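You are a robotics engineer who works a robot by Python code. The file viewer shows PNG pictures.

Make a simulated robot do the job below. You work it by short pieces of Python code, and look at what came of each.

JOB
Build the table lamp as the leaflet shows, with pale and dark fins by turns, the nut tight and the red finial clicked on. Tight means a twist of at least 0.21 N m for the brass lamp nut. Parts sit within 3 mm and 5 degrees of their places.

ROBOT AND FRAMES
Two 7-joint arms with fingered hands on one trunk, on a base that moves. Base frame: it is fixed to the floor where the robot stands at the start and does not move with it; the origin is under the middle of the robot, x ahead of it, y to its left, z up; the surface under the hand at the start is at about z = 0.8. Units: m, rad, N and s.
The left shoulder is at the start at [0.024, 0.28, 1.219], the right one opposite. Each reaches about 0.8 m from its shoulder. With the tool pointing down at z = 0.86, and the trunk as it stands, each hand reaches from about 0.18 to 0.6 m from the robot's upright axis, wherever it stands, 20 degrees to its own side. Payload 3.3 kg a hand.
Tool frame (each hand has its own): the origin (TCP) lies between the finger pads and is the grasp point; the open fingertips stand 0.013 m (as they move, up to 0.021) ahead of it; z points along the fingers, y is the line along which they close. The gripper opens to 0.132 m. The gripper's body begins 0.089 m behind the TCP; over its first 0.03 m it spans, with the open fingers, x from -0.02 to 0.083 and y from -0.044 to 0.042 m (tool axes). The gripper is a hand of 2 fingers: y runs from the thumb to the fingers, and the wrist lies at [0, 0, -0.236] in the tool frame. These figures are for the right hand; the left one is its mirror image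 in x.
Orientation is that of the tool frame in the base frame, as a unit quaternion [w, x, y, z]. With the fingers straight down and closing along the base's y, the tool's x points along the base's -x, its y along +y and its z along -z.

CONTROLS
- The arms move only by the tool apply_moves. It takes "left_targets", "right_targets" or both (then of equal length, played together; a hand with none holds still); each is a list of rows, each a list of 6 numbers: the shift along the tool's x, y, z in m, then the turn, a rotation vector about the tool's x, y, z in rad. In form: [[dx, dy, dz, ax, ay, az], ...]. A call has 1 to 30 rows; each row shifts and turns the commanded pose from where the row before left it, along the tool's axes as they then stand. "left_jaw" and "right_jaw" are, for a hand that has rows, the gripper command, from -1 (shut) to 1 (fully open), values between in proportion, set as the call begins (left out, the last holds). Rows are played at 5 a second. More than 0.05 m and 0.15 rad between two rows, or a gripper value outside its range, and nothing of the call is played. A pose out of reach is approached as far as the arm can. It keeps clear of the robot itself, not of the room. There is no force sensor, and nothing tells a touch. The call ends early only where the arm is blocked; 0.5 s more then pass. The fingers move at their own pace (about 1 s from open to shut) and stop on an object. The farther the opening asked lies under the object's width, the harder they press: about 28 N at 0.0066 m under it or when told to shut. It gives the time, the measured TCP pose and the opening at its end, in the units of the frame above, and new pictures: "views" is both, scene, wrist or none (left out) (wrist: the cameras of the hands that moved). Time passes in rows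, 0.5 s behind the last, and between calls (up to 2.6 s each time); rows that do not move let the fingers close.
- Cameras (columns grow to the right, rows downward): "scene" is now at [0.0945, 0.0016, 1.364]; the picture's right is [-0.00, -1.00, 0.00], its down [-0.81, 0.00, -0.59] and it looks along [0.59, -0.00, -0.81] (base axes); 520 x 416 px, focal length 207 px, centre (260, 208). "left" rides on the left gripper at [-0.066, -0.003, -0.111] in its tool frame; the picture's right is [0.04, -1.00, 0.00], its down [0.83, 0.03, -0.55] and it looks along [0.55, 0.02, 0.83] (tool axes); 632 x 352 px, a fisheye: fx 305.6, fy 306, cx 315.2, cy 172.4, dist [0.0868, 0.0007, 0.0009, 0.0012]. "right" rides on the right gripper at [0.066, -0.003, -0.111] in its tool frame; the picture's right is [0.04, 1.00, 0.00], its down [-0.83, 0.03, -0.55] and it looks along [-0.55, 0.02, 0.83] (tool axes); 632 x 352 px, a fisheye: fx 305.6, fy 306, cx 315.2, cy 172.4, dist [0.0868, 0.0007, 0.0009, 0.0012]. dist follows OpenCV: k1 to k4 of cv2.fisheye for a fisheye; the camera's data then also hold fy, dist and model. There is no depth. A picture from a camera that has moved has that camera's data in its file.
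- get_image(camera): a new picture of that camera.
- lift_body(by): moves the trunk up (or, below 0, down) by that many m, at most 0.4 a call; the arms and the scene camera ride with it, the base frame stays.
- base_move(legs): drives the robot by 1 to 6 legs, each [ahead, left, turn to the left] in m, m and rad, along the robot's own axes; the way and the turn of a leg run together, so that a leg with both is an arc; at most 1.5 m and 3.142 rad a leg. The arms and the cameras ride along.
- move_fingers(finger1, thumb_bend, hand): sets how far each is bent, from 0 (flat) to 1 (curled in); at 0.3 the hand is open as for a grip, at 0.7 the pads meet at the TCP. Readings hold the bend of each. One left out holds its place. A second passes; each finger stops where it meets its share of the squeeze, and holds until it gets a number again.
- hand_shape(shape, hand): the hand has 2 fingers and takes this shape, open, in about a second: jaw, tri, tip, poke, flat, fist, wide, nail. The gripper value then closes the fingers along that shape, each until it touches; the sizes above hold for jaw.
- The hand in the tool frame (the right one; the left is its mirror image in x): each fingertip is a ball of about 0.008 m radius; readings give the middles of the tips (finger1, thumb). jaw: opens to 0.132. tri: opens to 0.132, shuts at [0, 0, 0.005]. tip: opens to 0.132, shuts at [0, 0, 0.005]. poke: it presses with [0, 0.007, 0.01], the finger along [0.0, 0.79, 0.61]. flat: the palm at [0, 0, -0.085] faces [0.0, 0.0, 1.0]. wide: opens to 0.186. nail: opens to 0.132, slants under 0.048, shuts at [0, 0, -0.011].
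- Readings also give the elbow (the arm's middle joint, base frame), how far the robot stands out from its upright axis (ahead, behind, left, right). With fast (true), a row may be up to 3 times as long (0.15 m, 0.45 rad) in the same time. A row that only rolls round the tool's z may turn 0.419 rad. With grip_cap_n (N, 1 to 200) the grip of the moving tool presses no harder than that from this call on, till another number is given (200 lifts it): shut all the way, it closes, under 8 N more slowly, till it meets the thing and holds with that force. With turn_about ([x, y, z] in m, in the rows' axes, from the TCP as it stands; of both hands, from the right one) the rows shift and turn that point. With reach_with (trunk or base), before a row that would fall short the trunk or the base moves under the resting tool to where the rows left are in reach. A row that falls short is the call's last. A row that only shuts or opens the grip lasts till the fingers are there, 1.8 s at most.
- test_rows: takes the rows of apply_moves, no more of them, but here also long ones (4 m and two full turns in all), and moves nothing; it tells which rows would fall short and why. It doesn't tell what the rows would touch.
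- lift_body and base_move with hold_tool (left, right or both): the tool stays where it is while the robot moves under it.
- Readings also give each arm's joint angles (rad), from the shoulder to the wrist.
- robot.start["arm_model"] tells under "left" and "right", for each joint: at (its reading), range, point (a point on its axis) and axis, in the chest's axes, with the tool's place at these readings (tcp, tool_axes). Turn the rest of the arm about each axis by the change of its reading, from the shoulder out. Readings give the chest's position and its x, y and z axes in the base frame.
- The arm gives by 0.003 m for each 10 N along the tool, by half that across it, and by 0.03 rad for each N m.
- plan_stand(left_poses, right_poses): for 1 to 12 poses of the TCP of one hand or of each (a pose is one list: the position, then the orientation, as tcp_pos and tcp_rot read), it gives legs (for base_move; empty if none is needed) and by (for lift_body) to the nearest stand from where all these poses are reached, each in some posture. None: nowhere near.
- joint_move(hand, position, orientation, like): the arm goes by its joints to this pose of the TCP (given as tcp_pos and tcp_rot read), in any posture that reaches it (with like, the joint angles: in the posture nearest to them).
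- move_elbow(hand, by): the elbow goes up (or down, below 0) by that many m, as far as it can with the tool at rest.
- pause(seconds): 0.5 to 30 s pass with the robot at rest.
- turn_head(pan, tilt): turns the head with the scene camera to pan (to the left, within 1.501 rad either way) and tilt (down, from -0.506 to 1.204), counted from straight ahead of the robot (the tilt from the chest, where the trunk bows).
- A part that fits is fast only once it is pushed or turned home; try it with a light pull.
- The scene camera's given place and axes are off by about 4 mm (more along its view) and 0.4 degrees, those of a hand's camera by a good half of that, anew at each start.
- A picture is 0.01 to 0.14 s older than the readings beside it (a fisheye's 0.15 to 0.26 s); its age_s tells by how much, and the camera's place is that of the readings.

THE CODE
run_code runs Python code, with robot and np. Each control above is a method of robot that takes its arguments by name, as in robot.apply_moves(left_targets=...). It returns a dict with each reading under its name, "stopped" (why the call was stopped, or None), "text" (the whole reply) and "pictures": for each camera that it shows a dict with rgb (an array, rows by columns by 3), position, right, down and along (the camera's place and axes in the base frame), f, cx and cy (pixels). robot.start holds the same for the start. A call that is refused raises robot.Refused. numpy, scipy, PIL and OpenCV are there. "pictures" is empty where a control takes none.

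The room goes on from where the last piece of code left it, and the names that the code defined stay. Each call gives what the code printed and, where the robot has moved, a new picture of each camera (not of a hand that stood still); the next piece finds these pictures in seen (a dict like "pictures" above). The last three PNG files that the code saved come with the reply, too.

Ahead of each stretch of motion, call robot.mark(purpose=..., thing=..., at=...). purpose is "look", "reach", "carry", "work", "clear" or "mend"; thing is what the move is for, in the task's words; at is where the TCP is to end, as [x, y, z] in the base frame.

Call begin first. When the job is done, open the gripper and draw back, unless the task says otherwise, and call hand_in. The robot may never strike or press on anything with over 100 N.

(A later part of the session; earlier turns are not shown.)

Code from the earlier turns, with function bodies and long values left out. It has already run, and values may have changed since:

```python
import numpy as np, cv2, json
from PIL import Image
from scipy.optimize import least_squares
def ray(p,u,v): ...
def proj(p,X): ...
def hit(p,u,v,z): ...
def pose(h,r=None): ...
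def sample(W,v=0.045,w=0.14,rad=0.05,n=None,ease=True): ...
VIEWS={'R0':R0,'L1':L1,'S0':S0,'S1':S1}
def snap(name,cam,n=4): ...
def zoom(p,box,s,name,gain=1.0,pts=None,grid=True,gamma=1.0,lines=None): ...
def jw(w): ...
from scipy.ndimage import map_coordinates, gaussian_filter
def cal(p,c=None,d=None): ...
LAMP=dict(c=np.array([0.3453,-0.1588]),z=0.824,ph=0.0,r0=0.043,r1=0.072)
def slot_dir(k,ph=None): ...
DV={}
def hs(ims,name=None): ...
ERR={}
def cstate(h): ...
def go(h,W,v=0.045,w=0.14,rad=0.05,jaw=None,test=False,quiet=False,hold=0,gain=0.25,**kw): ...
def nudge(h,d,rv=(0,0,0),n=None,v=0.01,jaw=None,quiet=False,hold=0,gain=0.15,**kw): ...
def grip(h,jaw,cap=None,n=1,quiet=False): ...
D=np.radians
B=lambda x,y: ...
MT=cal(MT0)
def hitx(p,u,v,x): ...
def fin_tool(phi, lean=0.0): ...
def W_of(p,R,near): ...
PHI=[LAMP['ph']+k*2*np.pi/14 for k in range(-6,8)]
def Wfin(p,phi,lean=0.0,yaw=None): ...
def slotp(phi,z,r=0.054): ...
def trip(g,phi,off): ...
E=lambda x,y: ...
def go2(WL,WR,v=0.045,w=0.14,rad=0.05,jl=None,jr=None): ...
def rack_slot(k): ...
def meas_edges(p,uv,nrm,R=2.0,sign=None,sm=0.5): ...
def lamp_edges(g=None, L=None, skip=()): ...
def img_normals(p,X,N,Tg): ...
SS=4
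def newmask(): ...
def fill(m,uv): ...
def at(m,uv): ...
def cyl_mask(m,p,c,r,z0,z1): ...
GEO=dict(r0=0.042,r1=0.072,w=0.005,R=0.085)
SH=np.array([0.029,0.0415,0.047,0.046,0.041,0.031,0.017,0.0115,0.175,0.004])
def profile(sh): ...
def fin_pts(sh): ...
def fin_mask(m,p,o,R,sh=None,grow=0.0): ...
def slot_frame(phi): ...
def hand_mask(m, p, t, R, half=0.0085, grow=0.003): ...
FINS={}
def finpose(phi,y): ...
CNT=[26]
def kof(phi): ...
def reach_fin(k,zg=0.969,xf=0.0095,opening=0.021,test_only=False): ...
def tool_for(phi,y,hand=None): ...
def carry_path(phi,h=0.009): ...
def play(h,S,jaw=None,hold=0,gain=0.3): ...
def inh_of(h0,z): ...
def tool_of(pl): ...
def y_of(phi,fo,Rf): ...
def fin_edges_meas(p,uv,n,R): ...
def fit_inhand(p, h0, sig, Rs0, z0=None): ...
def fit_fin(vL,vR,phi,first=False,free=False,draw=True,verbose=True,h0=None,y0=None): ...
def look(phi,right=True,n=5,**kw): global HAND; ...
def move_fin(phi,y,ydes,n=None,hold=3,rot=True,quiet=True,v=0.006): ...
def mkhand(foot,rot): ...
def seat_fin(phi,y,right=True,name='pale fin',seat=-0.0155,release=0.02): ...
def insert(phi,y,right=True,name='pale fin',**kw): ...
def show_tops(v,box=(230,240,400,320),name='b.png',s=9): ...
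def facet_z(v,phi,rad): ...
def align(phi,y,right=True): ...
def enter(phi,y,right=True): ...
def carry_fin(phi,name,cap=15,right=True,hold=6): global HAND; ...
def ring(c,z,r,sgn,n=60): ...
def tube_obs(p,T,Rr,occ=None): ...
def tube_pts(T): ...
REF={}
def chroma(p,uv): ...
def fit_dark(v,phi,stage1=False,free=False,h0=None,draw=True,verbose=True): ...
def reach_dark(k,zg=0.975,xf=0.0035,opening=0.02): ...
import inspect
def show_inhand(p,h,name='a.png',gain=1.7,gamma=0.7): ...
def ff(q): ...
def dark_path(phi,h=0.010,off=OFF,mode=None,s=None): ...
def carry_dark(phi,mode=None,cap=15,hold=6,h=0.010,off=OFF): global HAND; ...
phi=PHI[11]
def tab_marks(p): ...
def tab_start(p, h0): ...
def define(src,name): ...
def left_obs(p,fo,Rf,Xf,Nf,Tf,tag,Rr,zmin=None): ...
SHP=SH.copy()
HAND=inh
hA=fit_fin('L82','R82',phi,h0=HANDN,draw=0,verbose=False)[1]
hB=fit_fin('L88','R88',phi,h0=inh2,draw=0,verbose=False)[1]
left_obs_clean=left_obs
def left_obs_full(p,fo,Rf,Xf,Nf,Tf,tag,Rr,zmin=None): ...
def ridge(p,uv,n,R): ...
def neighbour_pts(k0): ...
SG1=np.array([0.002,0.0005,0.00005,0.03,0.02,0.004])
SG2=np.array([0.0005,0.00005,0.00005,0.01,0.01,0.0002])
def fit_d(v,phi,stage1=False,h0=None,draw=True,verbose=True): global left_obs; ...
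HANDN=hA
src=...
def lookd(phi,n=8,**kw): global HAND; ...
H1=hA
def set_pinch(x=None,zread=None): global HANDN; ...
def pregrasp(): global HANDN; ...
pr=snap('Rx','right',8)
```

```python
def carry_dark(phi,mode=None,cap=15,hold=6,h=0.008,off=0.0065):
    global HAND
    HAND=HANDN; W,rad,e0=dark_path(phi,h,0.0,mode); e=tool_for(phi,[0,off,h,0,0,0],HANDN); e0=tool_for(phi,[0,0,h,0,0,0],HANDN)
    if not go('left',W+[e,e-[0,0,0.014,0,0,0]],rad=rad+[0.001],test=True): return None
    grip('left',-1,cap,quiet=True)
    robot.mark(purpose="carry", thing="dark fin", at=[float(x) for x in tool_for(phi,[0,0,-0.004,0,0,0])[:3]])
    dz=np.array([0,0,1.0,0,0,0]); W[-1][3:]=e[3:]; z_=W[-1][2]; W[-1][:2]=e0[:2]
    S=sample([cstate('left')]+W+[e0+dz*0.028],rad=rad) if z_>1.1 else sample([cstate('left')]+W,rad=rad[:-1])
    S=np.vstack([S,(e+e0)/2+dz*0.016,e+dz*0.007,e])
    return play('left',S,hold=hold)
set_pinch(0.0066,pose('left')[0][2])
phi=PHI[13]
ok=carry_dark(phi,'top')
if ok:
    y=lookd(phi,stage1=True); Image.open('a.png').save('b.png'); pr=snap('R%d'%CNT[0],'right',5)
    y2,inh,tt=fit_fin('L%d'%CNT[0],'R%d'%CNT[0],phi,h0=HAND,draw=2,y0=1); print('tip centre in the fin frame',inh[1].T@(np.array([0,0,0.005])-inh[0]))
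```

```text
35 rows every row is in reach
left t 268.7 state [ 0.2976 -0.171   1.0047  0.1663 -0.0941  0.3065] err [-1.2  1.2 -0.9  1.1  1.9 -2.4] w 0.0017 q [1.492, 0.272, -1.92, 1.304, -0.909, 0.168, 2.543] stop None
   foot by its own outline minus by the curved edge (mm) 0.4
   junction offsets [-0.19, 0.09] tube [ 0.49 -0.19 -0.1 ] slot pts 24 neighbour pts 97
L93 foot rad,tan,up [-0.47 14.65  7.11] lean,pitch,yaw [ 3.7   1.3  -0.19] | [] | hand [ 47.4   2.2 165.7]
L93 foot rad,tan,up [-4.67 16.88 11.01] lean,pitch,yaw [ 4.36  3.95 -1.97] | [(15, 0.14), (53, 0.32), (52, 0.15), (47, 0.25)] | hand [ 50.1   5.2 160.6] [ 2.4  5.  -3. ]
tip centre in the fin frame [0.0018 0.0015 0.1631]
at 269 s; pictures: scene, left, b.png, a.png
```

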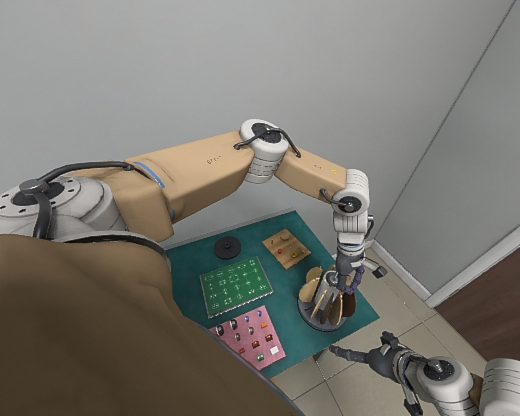

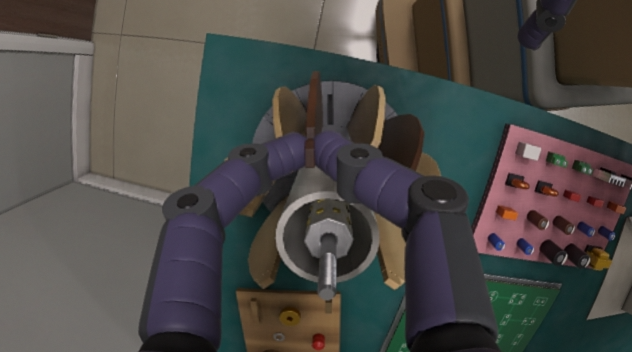

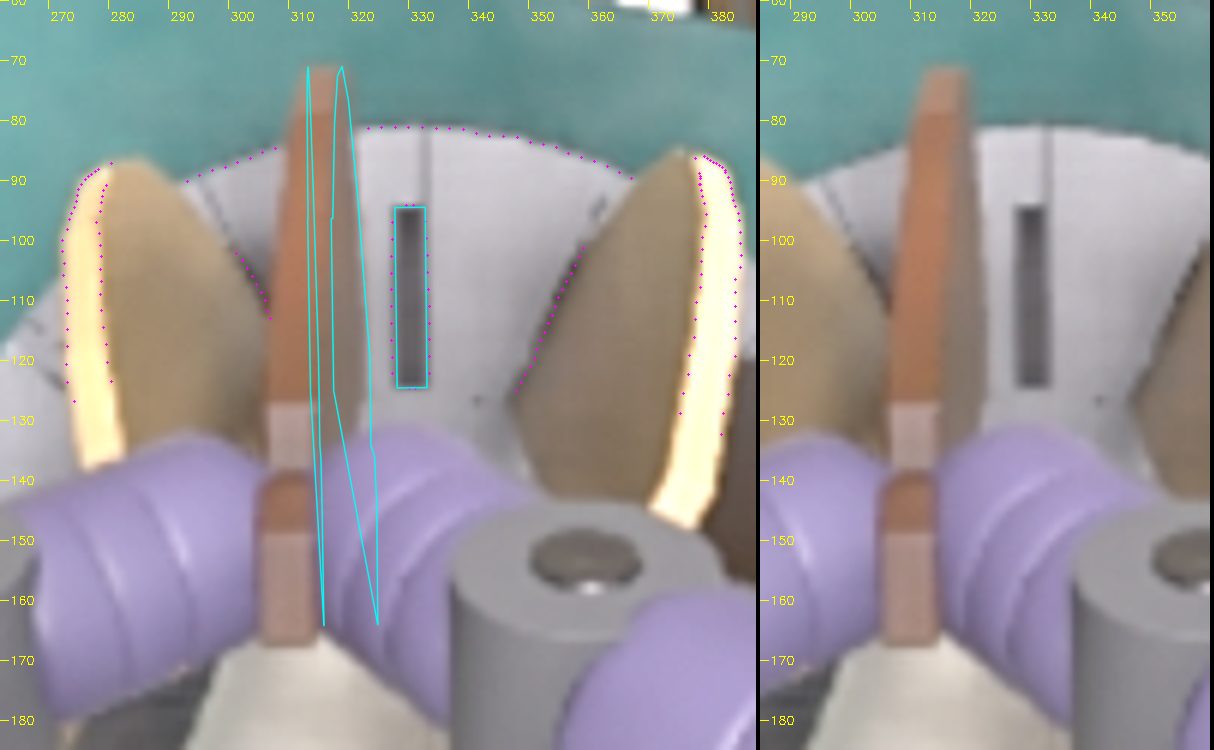

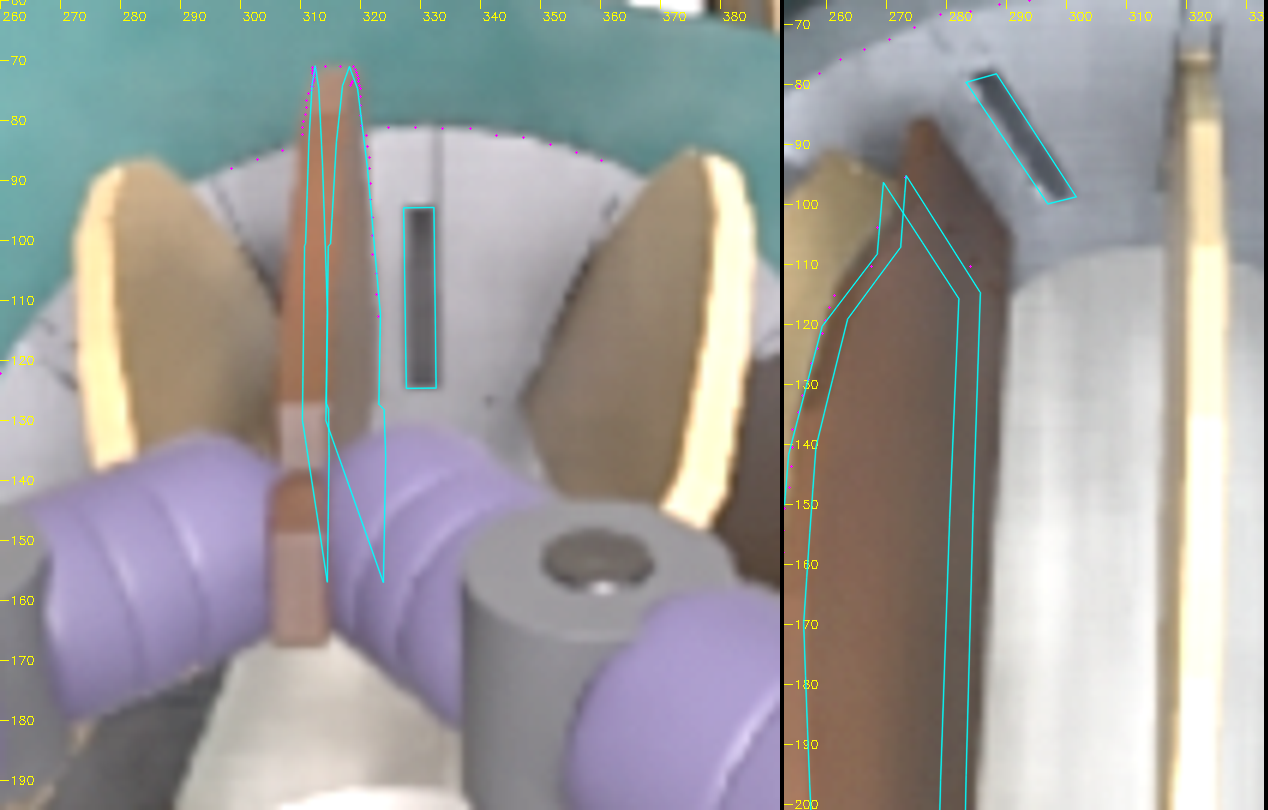

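```python
def tab_uv(p):
    meas_edges(p,np.array([[10.,10]]),np.array([[1.,0]])); us=np.arange(295,338,0.2)
    c=np.mean([chroma(p,np.c_[us,np.full(len(us),v)]) for v in np.arange(151,160)],0); k=int(np.argmax(gaussian_filter(c,12))); thr=0.45*c[k]
    a=k
    while a>0 and c[a]>thr: a-=1
    b=k
    while b<len(us)-1 and c[b]>thr: b+=1
    uc=(us[a]+us[b])/2; f=p['_f']; vs=np.arange(158,184,0.1)
    I=np.mean([np.stack([map_coordinates(ch,[vs-0.5,np.full(len(vs),u-0.5)],order=3,prefilter=False,mode='nearest') for ch in f],-1) for u in uc+np.array([-2,-1,0,1,2])],0)
    g=np.gradient(gaussian_filter(I,(5,0)),axis=0).mean(1)/0.1; pk=[i for i in range(1,len(g)-1) if g[i]>g[i-1] and g[i]>=g[i+1] and g[i]>0.4*g.max()]
    return uc,vs[pk[0]]
def tab_start(p,h0):
    pm=dict(MT); pm['rgb']=p['rgb']; uc,vc=tab_uv(p)
    def ff(q):
        hh=inh_of(h0,np.array([q[0],q[1],0,0,0,0])); uv=proj(pm,hh[0]+np.array([[0,0,SH[8]],[0.005,0,SH[8]]])@hh[1].T); return [uv[0,1]-vc,uv[1,0]-uc]
    return least_squares(ff,[0.0,0.0],x_scale=1e-3).x
src=inspect.getsource(fit_d).replace("r0_=tab_start(P_,h0); left_obs=left_obs_clean","h0=inh_of(h0,np.r_[tab_start(P_,h0),0,0,0,0]); r0_=0; left_obs=left_obs_clean"); define(src,'fit_d')
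src=inspect.getsource(pregrasp).replace("r0_=tab_start(p,HANDN)","r0_,a0=tab_start(p,HANDN)").replace("[r0_,a,0,b,-0.01,0]) for a in (-0.003,0,0.003,0.006)","[r0_,a0,0,b,-0.01,0])").replace("np.array([0.001,0.004,0.00005,0.05,0.012,0.01]),(4,2.5,1.5,1.2)","np.array([0.002,0.006,0.00005,0.05,0.003,0.01]),(2.5,1.5,1.2)").replace("for b in (0.0,0.03,0.07)","for b in (-0.04,-0.02,0.0,0.02,0.04,0.07)"); define(src,'pregrasp')
print(tab_uv(VIEWS['L93']),tab_uv(VIEWS['L82']))
y,HAND=fit_d('L93',phi,stage1=True); Image.open('a.png').save('b.png')
y2,inh,tt=fit_fin('L93','R93',phi,h0=HAND,draw=2); print('tip centre in the fin frame',inh[1].T@(np.array([0,0,0.005])-inh[0]))
```

```text
(np.float64(309.8999999999992), np.float64(168.09999999999943)) (np.float64(315.59999999999883), np.float64(172.1999999999992))
   foot by its own outline minus by the curved edge (mm) -0.67
   junction offsets [-0.29, 0.09] tube [ 0.5  -0.19 -0.09] slot pts 24 neighbour pts 97
L93 foot rad,tan,up [ 1.45 10.07  6.81] lean,pitch,yaw [ 0.7   0.09 -0.06] | [] | hand [ 45.7  -2.4 166.4]
L93 foot rad,tan,up [1.34 9.05 6.  ] lean,pitch,yaw [0.38 0.21 0.83] | [(16, 0.15), (68, 0.21), (52, 0.13), (75, 0.13)] | hand [ 45.7  -3.3 166.1] [-1.7  1.1 -0.3]
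tip centre in the fin frame [ 0.0068 -0.0017  0.1673]
at 269 s; pictures: b.png, a.png
```

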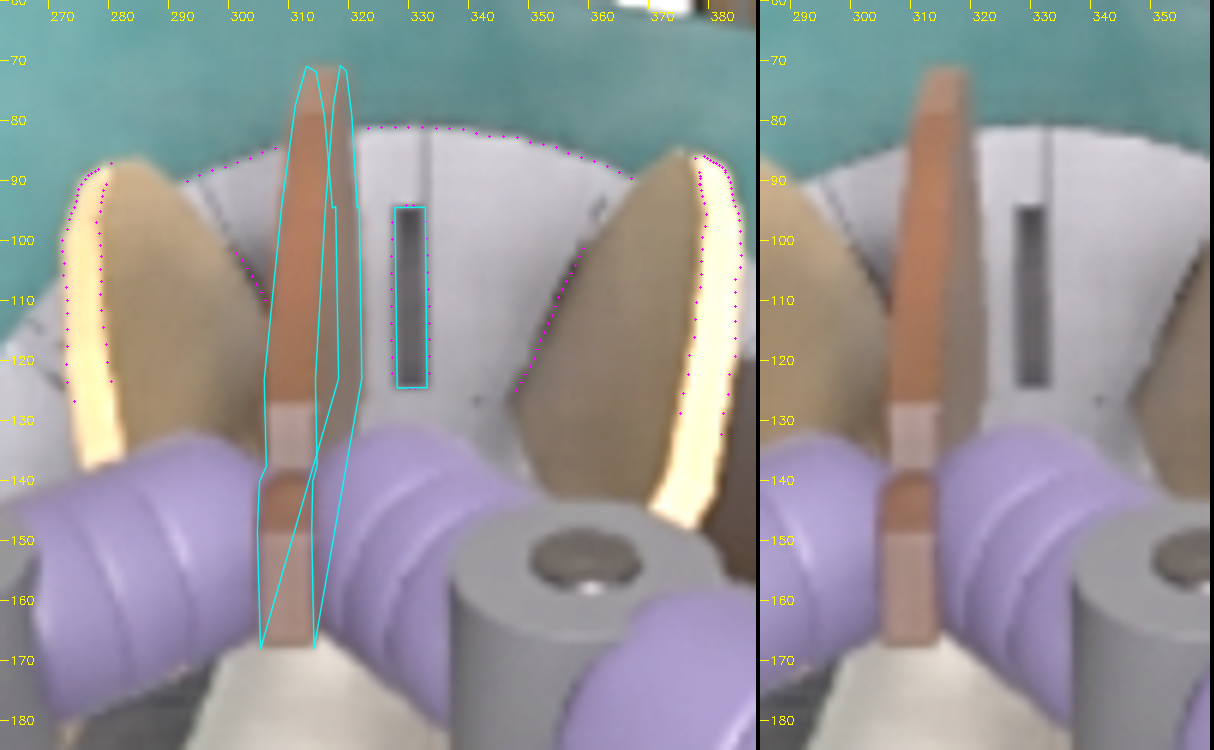

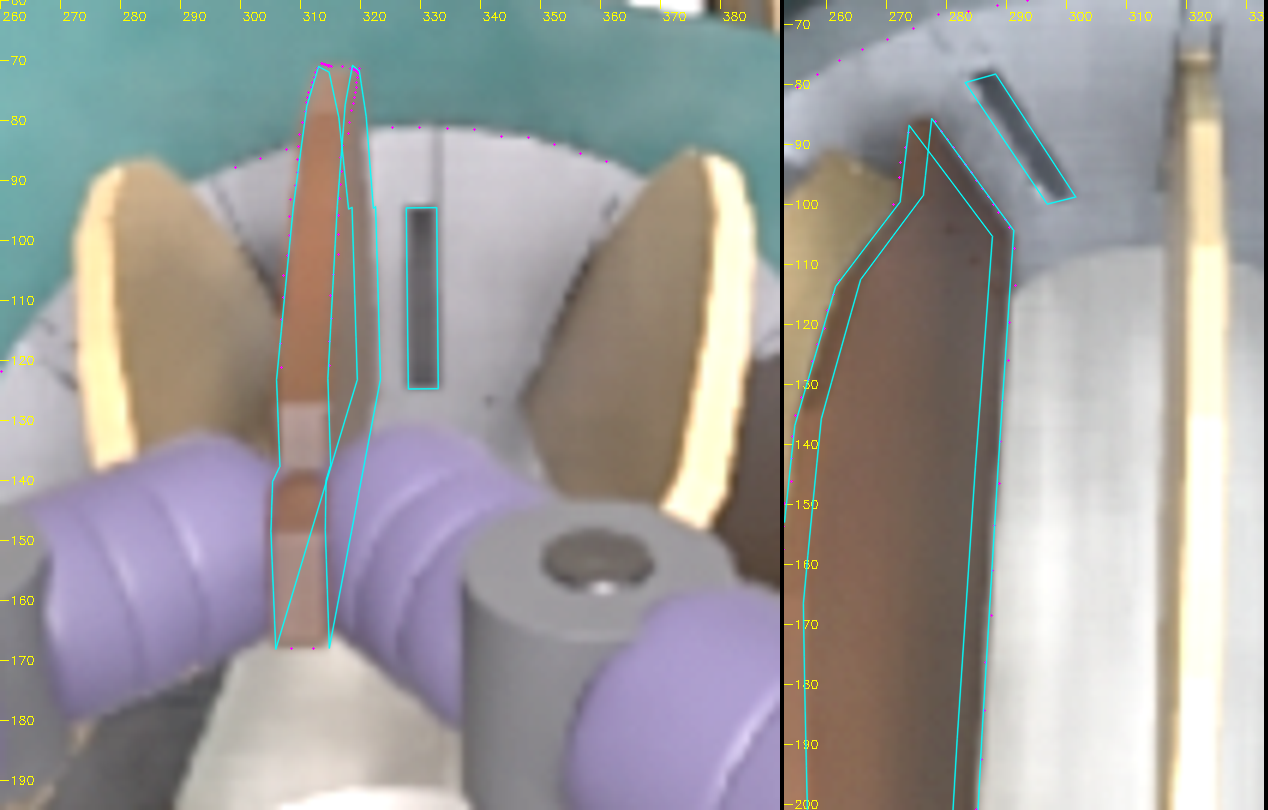

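```python
SG1=np.array([0.002,0.0005,0.00005,0.03,0.02,0.015])
src=inspect.getsource(fit_d).replace("z=(z+zc)/2 if dy_<0.0005 else zc","z=z if USEFOOT[0] else (z+zc)/2"); USEFOOT=[True]; define(src,'fit_d')
y,HAND=fit_d('L93',phi,stage1=True)
RADD,TAND=0.0006,0.0001
move_fin(phi,y,[RADD,TAND,0.0035,0,0,0],rot=False,v=0.004)
y=lookd(phi); Image.open('a.png').save('b.png'); pr=snap('R%d'%CNT[0],'right',5)
y2,inh,tt=fit_fin('L%d'%CNT[0],'R%d'%CNT[0],phi,h0=inh,draw=2)
```

```text
foot by its own outline minus by the curved edge (mm) -0.62
   junction offsets [-0.29, 0.09] tube [ 0.5  -0.19 -0.09] slot pts 24 neighbour pts 97
L93 foot rad,tan,up [1.43 9.48 6.81] lean,pitch,yaw [0.52 0.1  0.53] | [] | hand [ 45.7  -3.  166.4]
L94 foot rad,tan,up [-0.18  1.84  4.08] lean,pitch,yaw [ 0.46 -0.02  0.63] | [(30, 0.23), (25, 0.2), (100, 0.08), (92, 0.14)] | hand [ 45.3  -2.9 166.6]
L94 foot rad,tan,up [-0.31  1.62  3.84] lean,pitch,yaw [0.57 0.08 0.72] | [(12, 0.11), (68, 0.25), (52, 0.13), (77, 0.19)] | hand [ 45.3  -3.2 166.1] [-1.7  1.  -0.3]
at 270 s; pictures: scene, left, b.png, a.png
```

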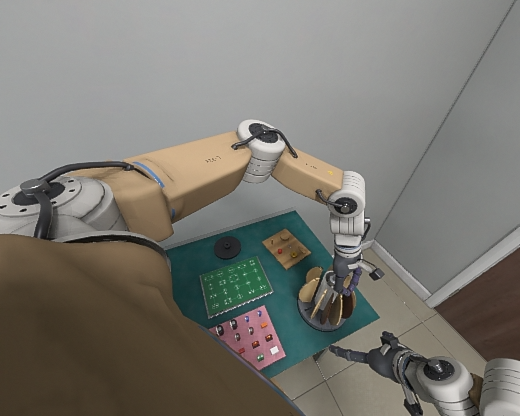

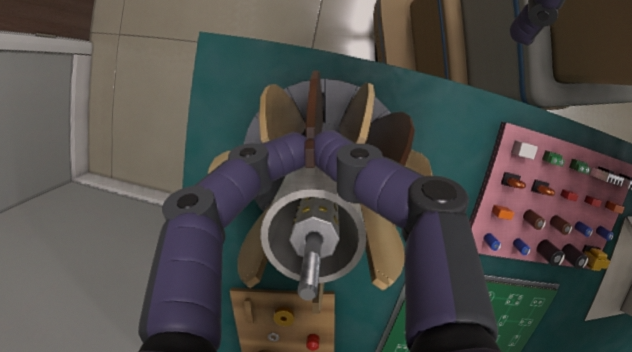

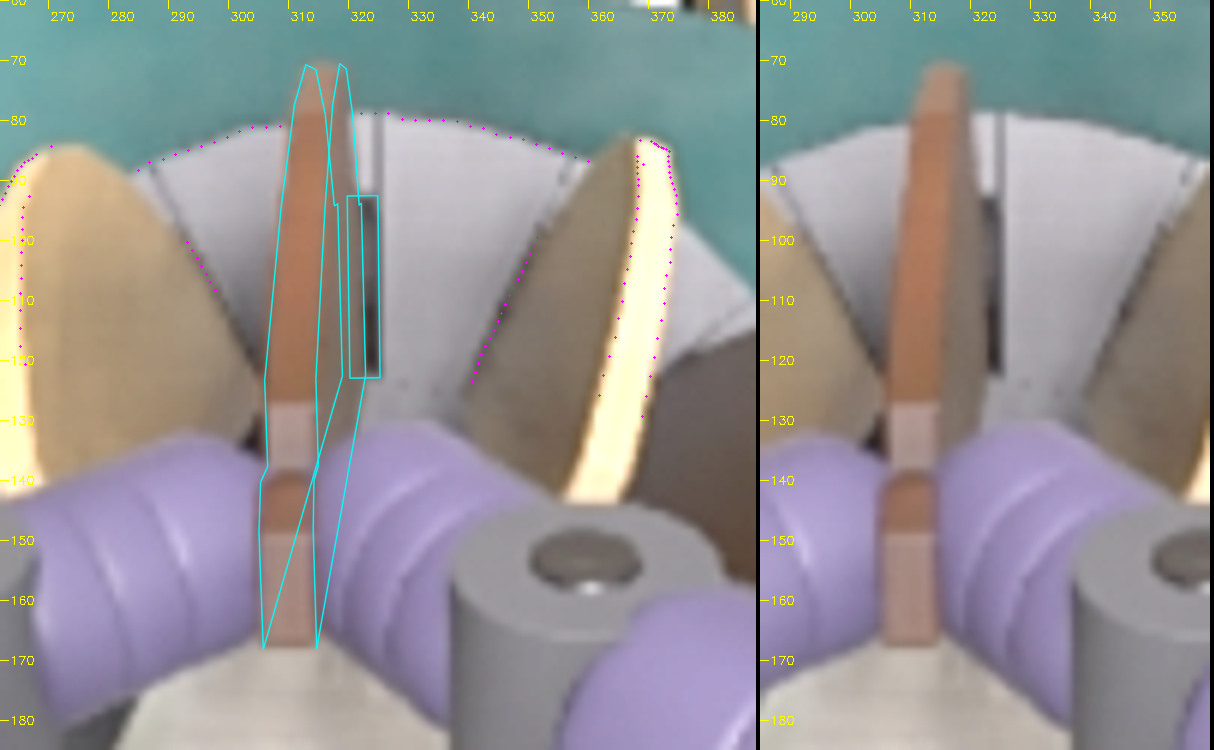

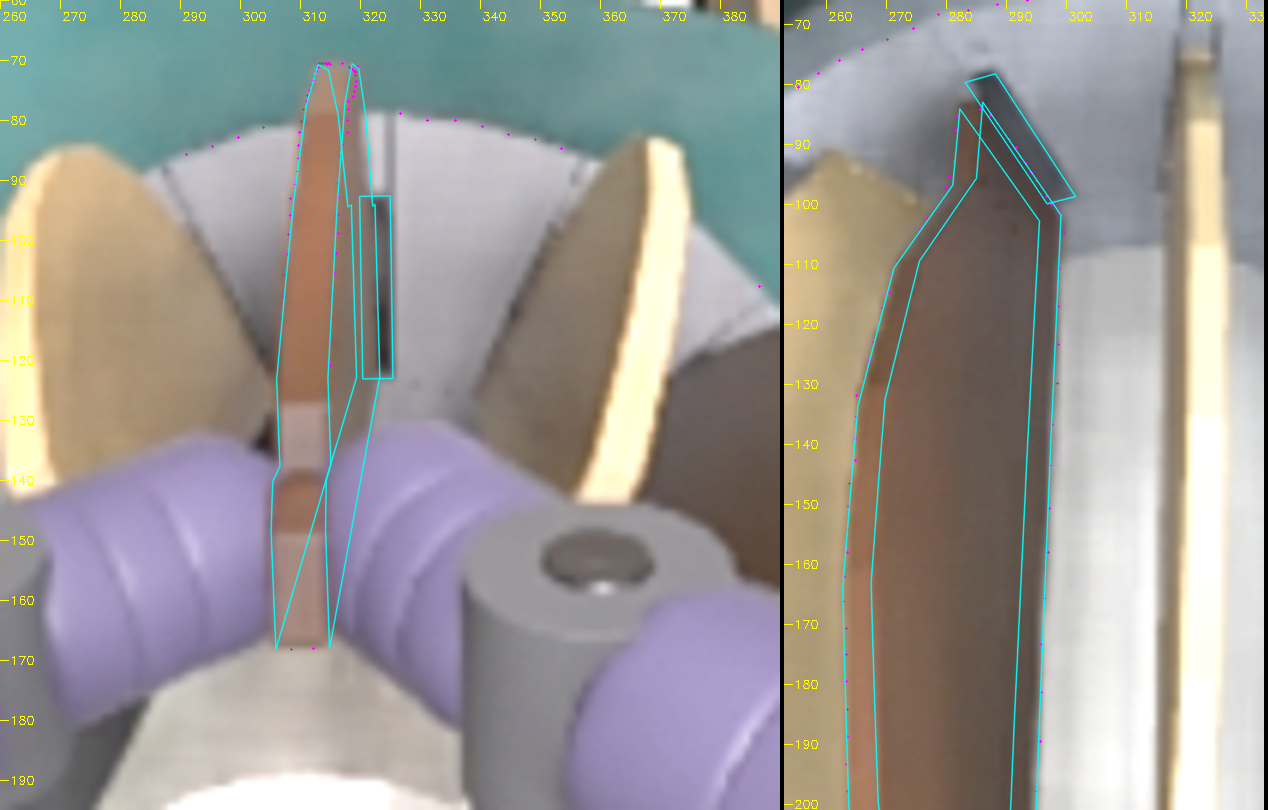

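```python
def align_d(phi,y,hs_=(0.0035,0.0025,0.0022,0.0022)):
    for h in hs_:
        if abs(y[1]-TAND)<0.0005 and abs(y[0]-RADD)<0.0007 and y[2]<0.005: return y,True
        move_fin(phi,y,[RADD,TAND,min(h,max(y[2],0.002)),0,0,0],rot=False,v=0.004); y=lookd(phi)
    return y,(abs(y[1]-TAND)<0.00065 and abs(y[0]-RADD)<0.0009)
def enter_d(phi,y,depth=-0.004):
    z0=pose('left')[0][2]; u0=y[2]
    move_fin(phi,y,[0.5*(RADD+y[0]),0.5*(TAND+y[1]),depth,0,0,0],rot=False,v=0.0028); y=lookd(phi)
    print('   asked',round((u0-depth)*1e3,1),'sank by reading',round((z0-pose('left')[0][2])*1e3,1),'by picture',round((u0-y[2])*1e3,1))
    return y,(y[2]<depth+0.0017)
def release_d(phi):
    robot.mark(purpose="clear", thing="dark fin", at=[float(x) for x in np.r_[pose('left')[0][:2],1.075]])
    v0='L%d'%CNT[0]; grip('left',jw(0.009),n=3); CNT[0]+=1; pl=snap('L%d'%CNT[0],'left',8); pr=snap('R%d'%CNT[0],'right',5); FINS[kof(phi)]=np.array([0.0005,0,-0.0145,0,-0.01,0])
    zoom(pr,(220,40,420,320),4,'b.png',1.3,gamma=0.8); hs([zoom(q,(255,60,385,195),5,None,1.7,gamma=0.75) for q in (VIEWS[v0],pl)],'a.png')
def insert_d(phi,y,hs_=(0.0035,0.0025,0.0022,0.0022)):
    y,ok=align_d(phi,y,hs_)
    if not ok: print('not lined up'); return y,False
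    y,ok=enter_d(phi,y)
    if not ok: print('did not enter'); return y,False
    release_d(phi); return y,True
y,ok=insert_d(phi,y,(0.0025,0.0022,0.0022))
```

```text
L95 foot rad,tan,up [ 0.81 -0.02  2.46] lean,pitch,yaw [ 0.47 -0.06  0.72] | [(30, 0.14), (25, 0.21), (103, 0.08), (91, 0.13)] | hand [ 45.2  -2.8 166.6]
L96 foot rad,tan,up [ 0.17 -0.78  0.06] lean,pitch,yaw [0.22 0.34 0.68] | [(29, 0.19), (25, 0.2), (104, 0.1), (91, 0.14)] | hand [ 46.9  -4.1 166. ]
   asked 6.5 sank by reading 2.3 by picture 2.4
did not enter
at 272 s; pictures: scene, left, a.png
```

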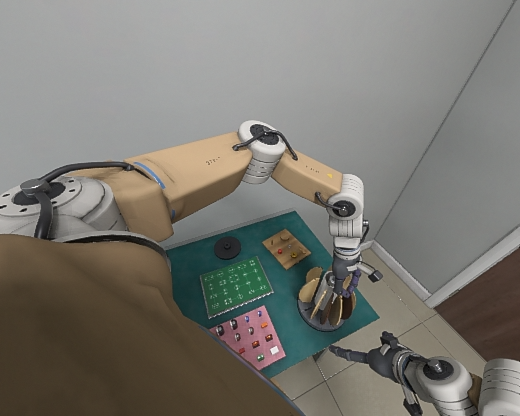

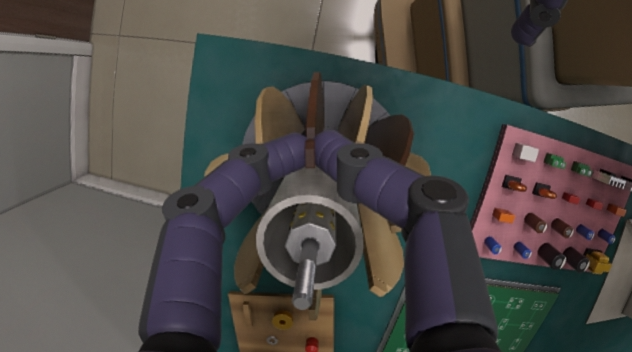

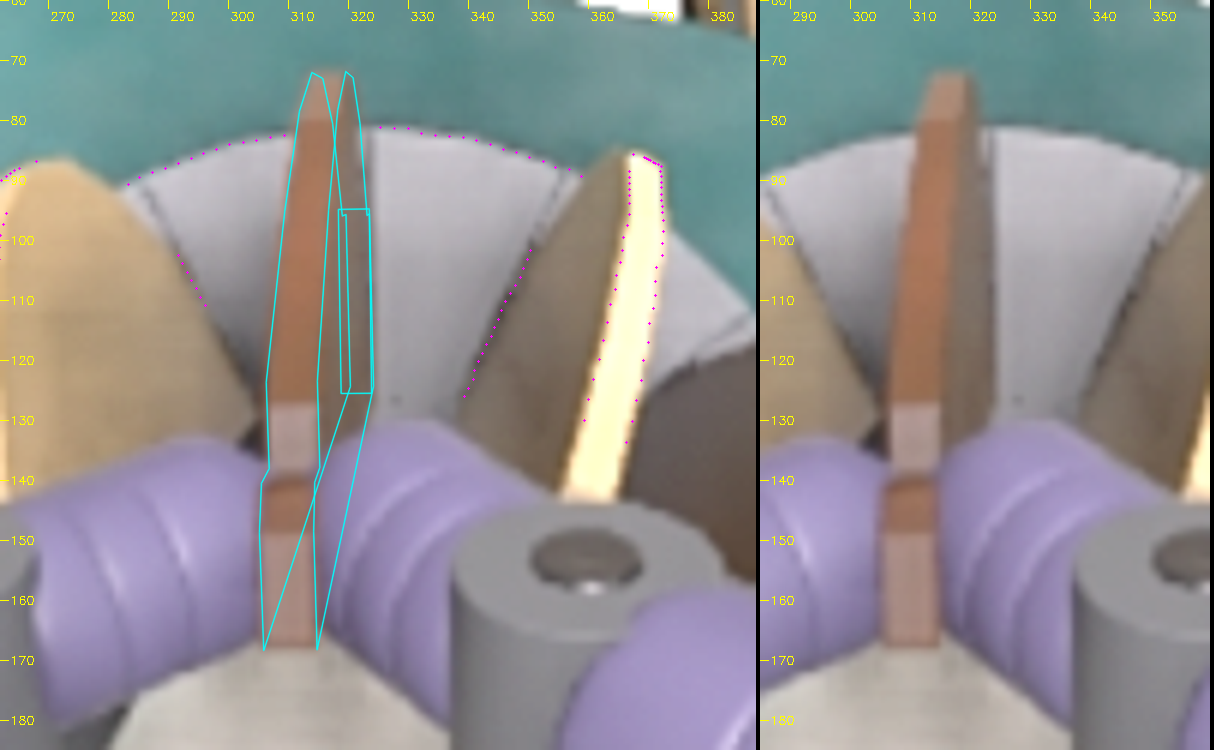

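```python
pr=snap('R96','right',8)
y2,inh_,tt=fit_fin('L96','R96',phi,h0=inh,draw=2); print(np.round(ERR['left']*1e3,1))
hs([zoom(q,(265,65,315,125),10,None,1.8,gamma=0.7) for q in (VIEWS['R93'],VIEWS['R94'],pr)],'b.png')
```

```text
L96 foot rad,tan,up [-0.08 -1.47  0.75] lean,pitch,yaw [0.09 0.58 0.8 ] | [(13, 0.14), (68, 0.19), (53, 0.14), (75, 0.16)] | hand [ 47.   -4.8 165.2] [-2.2  1.6 -0.1]
[ 0.6 -0.3  3.7 -0.1 -0.5 -2.8]
at 272 s; pictures: a.png, b.png
```

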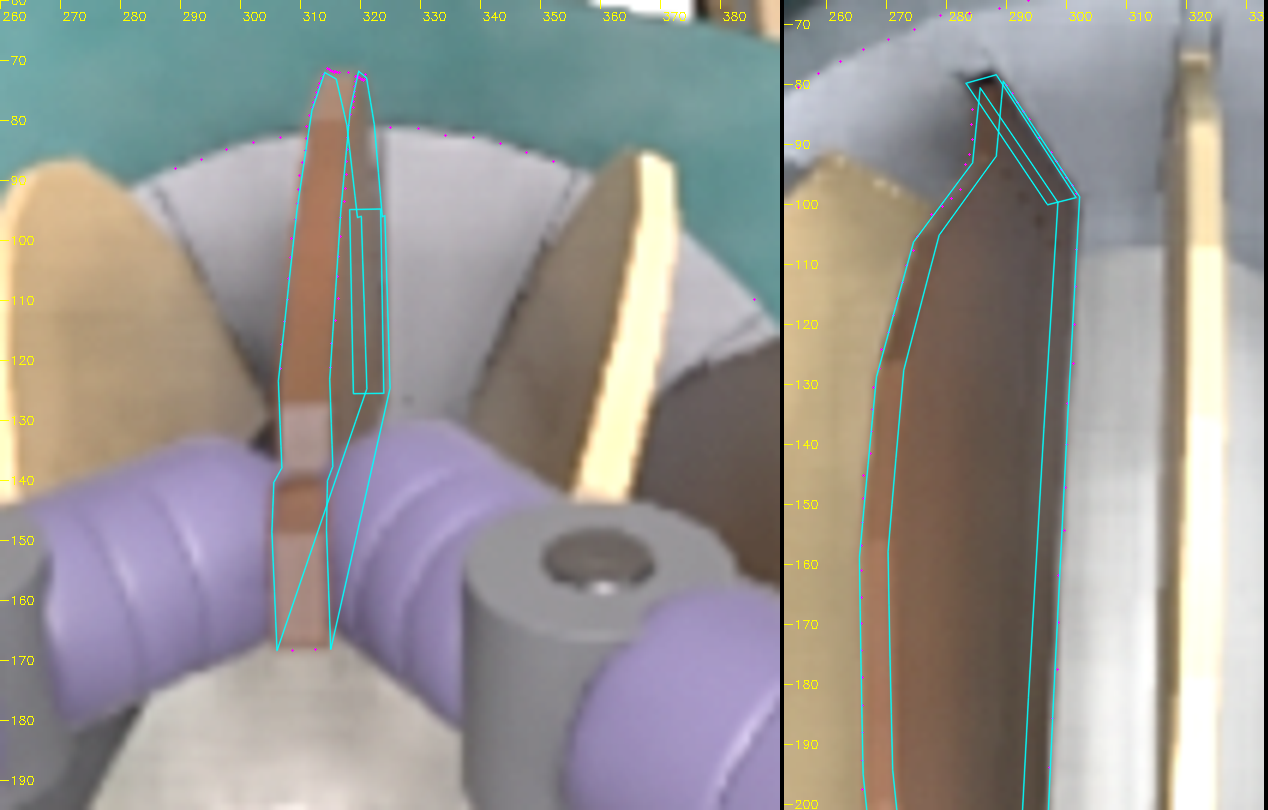

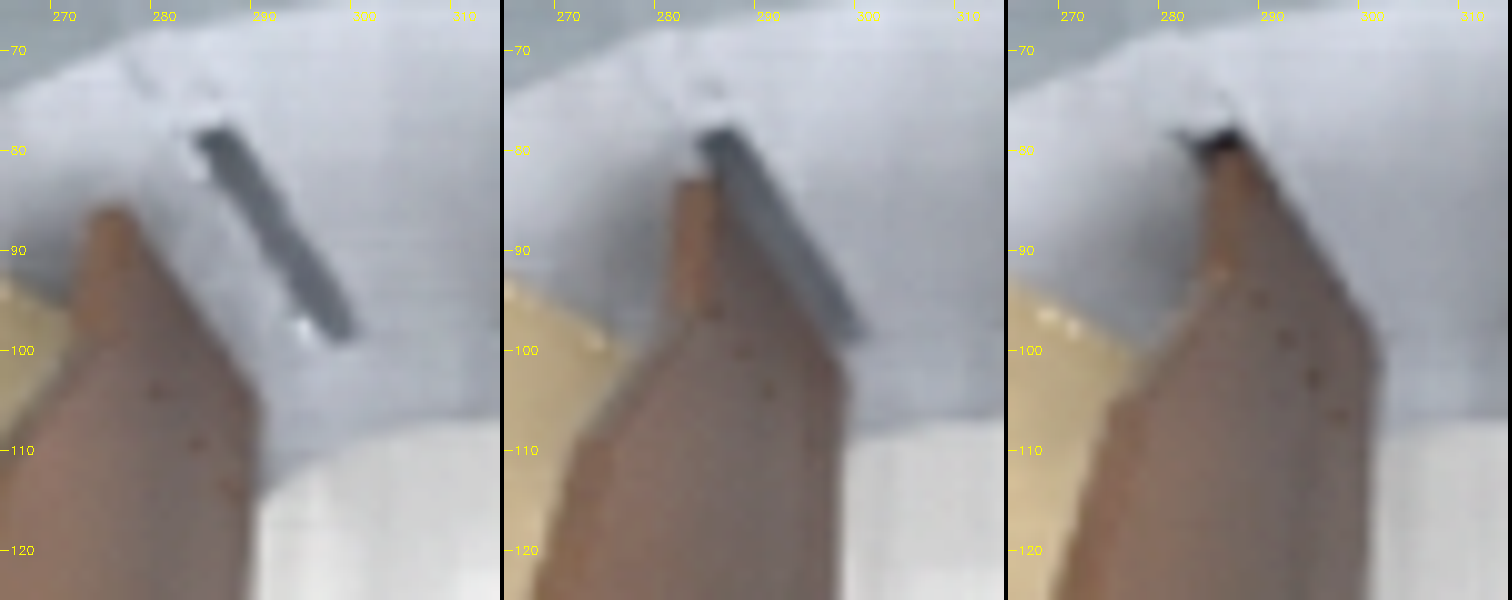

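```python
robot.mark(purpose="mend", thing="dark fin", at=[float(x) for x in pose('left')[0]-[0,0,0.004]])
nudge('left',np.array([0,0,0.0055]),rv=(0,0,D(-0.6)),n=2,hold=3,gain=0)
y=lookd(phi); pr=snap('R%d'%CNT[0],'right',5); Image.open('a.png').save('b.png')
y2,inh_,tt=fit_fin('L%d'%CNT[0],'R%d'%CNT[0],phi,h0=inh,draw=2)
```

```text
left t 273.3 state [ 0.2973 -0.1614  0.9985  0.1562 -0.0907  0.3092] err [ 0.3 -0.2 -1.2  0.3  3.4 -0.4] w 0.0015 q [1.487, 0.291, -1.939, 1.356, -0.881, 0.141, 2.559] stop None
L97 foot rad,tan,up [1.08 4.79 2.23] lean,pitch,yaw [ 2.34 -0.08  0.21] | [(31, 0.12), (25, 0.2), (103, 0.07), (91, 0.15)] | hand [ 45.5   2.2 166.6]
L97 foot rad,tan,up [0.55 4.2  2.32] lean,pitch,yaw [2.34 0.27 0.88] | [(14, 0.13), (63, 0.21), (52, 0.12), (77, 0.19)] | hand [ 45.7   1.4 165.2] [0.1 1.3 0.3]
at 273 s; pictures: scene, b.png, a.png
```

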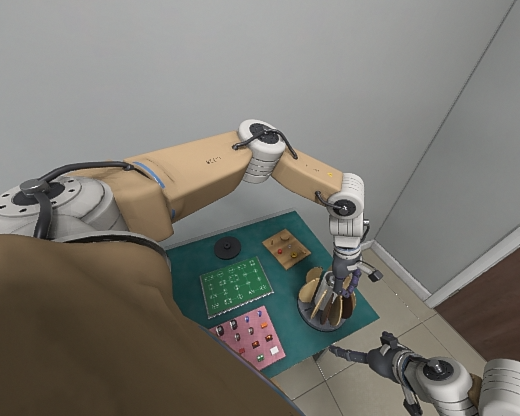

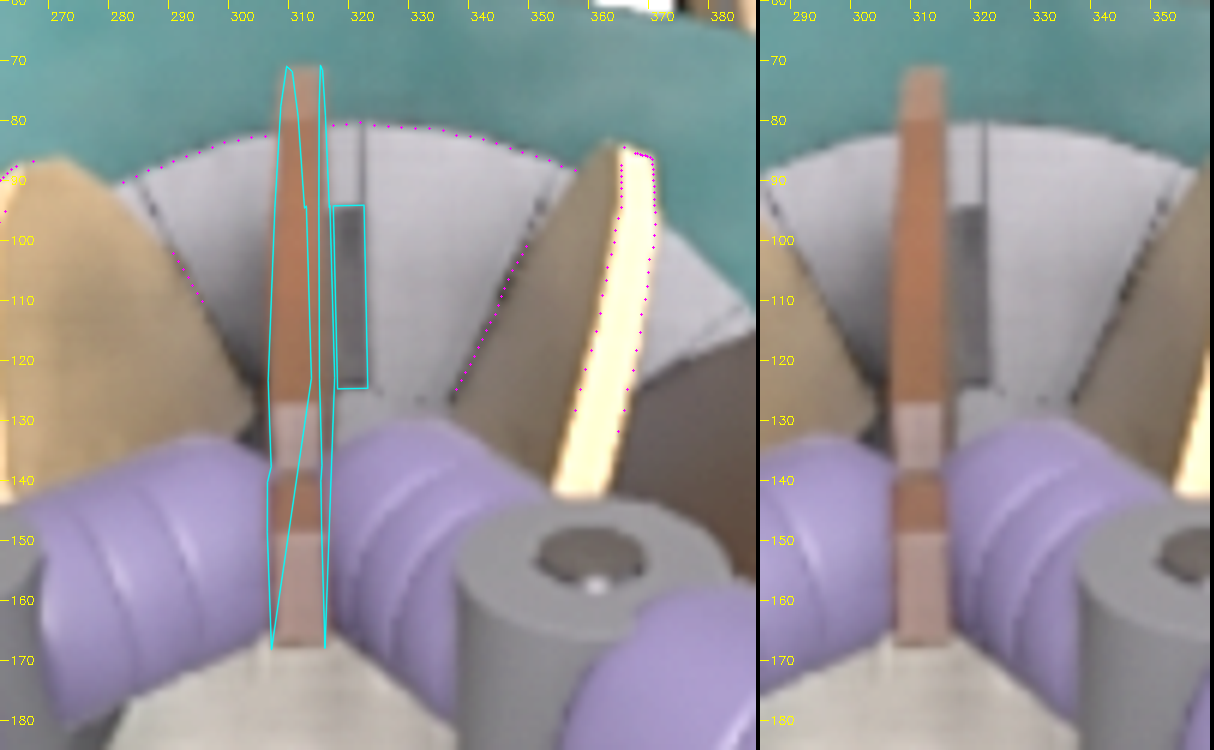

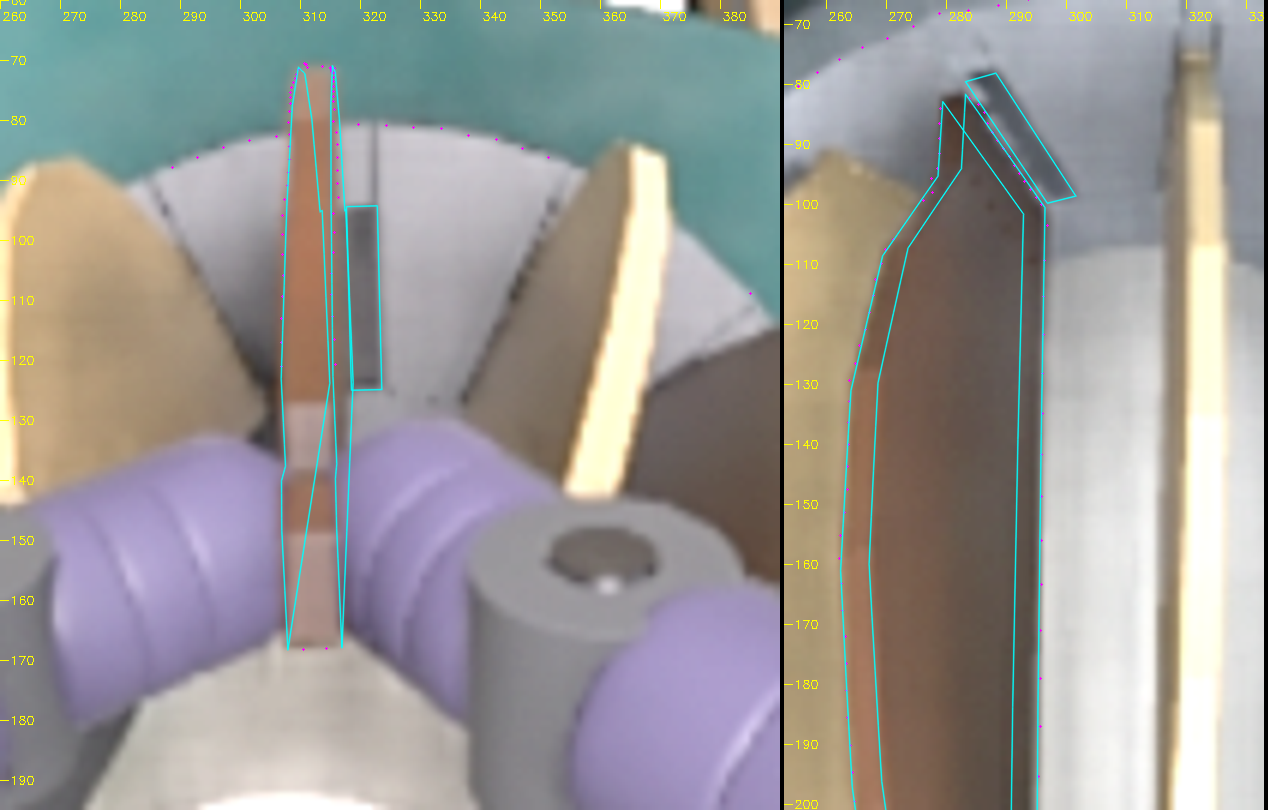

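```python
inh=inh_; REF.update(H=inh,z1=fit_inhand(VIEWS['L97'],inh,SG2,(1.5,1.2))[0])
TAND=0.0002
def look2(phi):
    y=lookd(phi); Image.open('a.png').save('b.png'); snap('R%d'%CNT[0],'right',5)
    y2,_,_=fit_fin('L%d'%CNT[0],'R%d'%CNT[0],phi,h0=HAND,draw=2); return (y+y2)/2
move_fin(phi,y2,[RADD,TAND,0.003,0,D(0.3),0.002],rot=True,n=3)
y=look2(phi)
```

```text
L98 foot rad,tan,up [ 0.19 -0.15  4.65] lean,pitch,yaw [-0.33  0.36  0.39] | [(30, 0.17), (25, 0.2), (98, 0.08), (93, 0.08)] | hand [ 45.7   0.9 165.2]
L98 foot rad,tan,up [ 0.05 -0.05  3.34] lean,pitch,yaw [-0.12  0.53  0.35] | [(16, 0.08), (60, 0.23), (52, 0.13), (68, 0.2)] | hand [ 45.8   0.8 164.7] [-0.1  1.4  0.4]
at 275 s; pictures: scene, left, b.png, a.png
```

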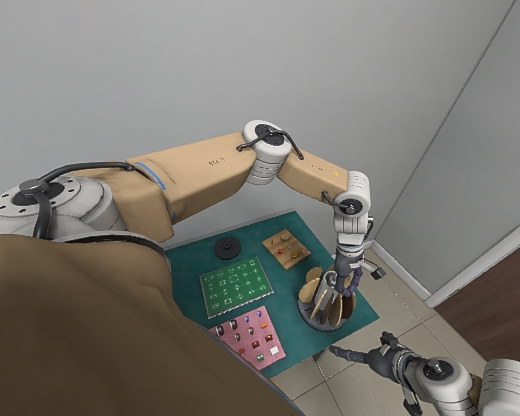

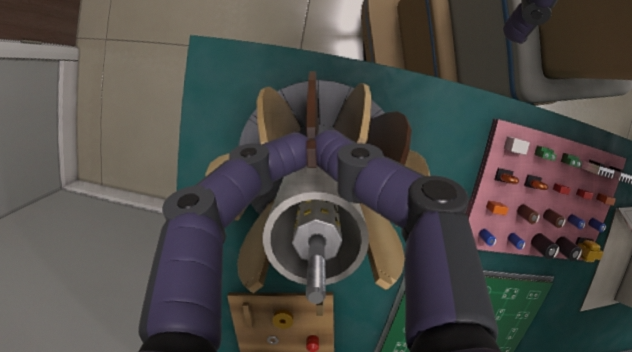

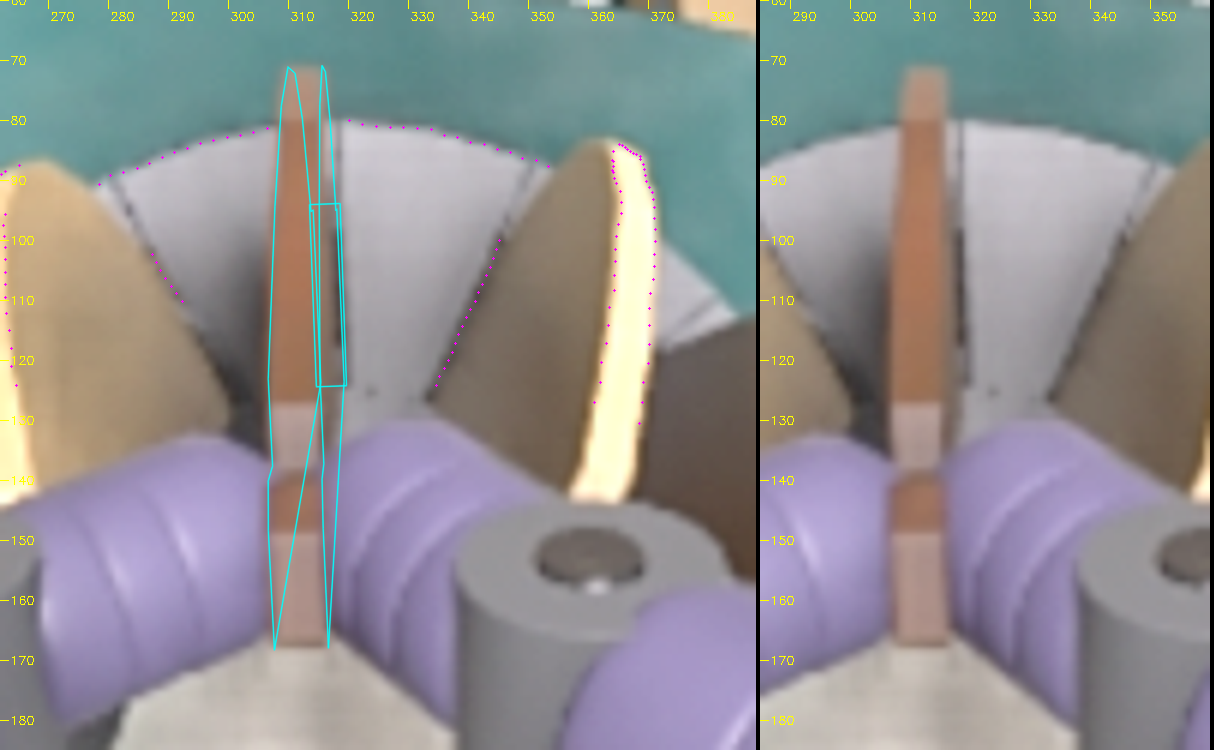

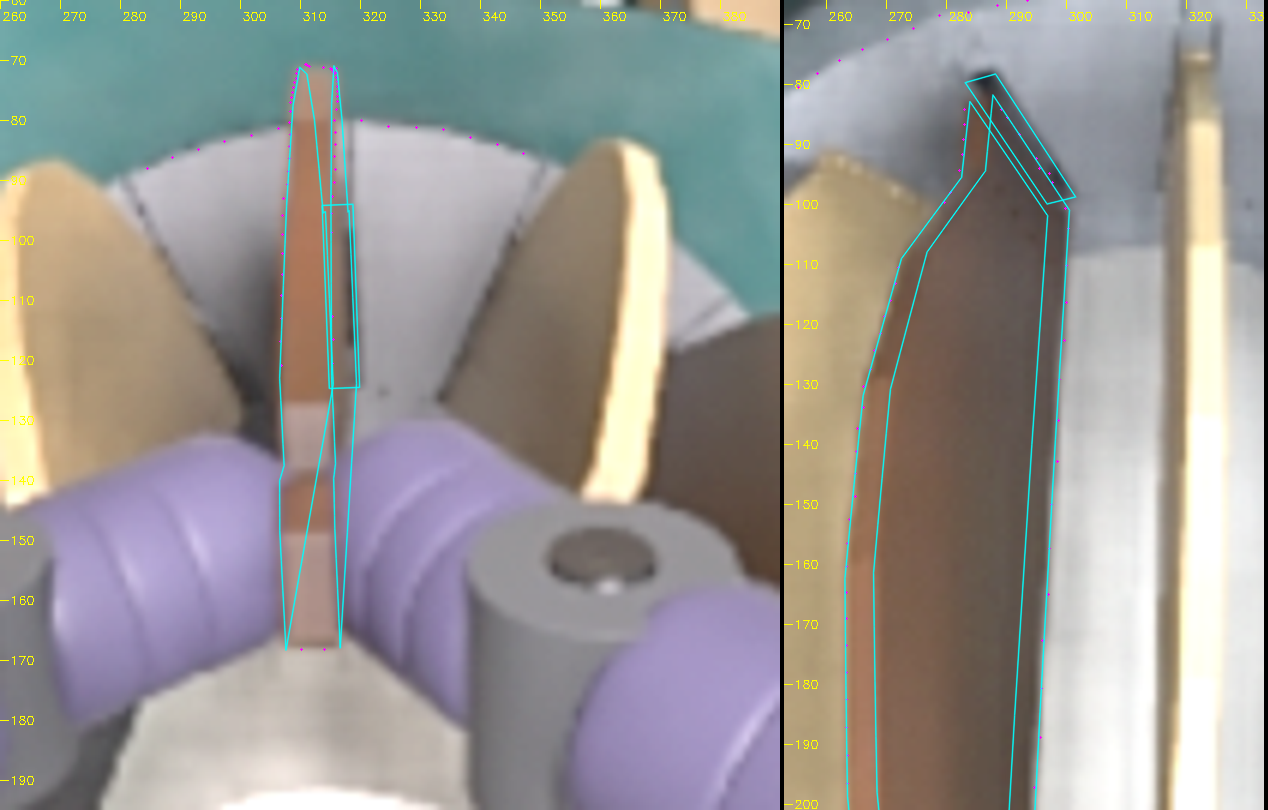

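```python
robot.mark(purpose="carry", thing="dark fin", at=[float(x) for x in pose('left')[0]-[0,0,0.0075]])
er=slot_dir(0,phi); et=np.array([-er[1],er[0],0]); z0=pose('left')[0][2]
nudge('left',np.array([0,0,-0.0056])+er*0.0004+et*0.0002,n=7,hold=2,gain=0)
y=look2(phi); print(z0-pose('left')[0][2])
```

```text
left t 276.5 state [ 0.2967 -0.163   0.9954  0.152  -0.048   0.3125] err [-0.3  1.6  0.4  0.8  0.5  2. ] w 0.002 q [1.477, 0.246, -1.951, 1.255, -0.901, 0.22, 2.52] stop None
L99 foot rad,tan,up [ 0.62 -0.56 -2.17] lean,pitch,yaw [-0.25  0.09  0.36] | [(30, 0.16), (25, 0.21), (102, 0.09), (92, 0.11)] | hand [ 45.    1.2 165.4]
L99 foot rad,tan,up [ 0.72 -0.73 -3.72] lean,pitch,yaw [-0.15  0.22  0.36] | [(15, 0.14), (68, 0.29), (52, 0.13), (64, 0.18)] | hand [ 45.    0.9 165.1] [-0.1  1.1  0.5]
0.0047000000000000375
at 277 s; pictures: scene, left, b.png, a.png
```

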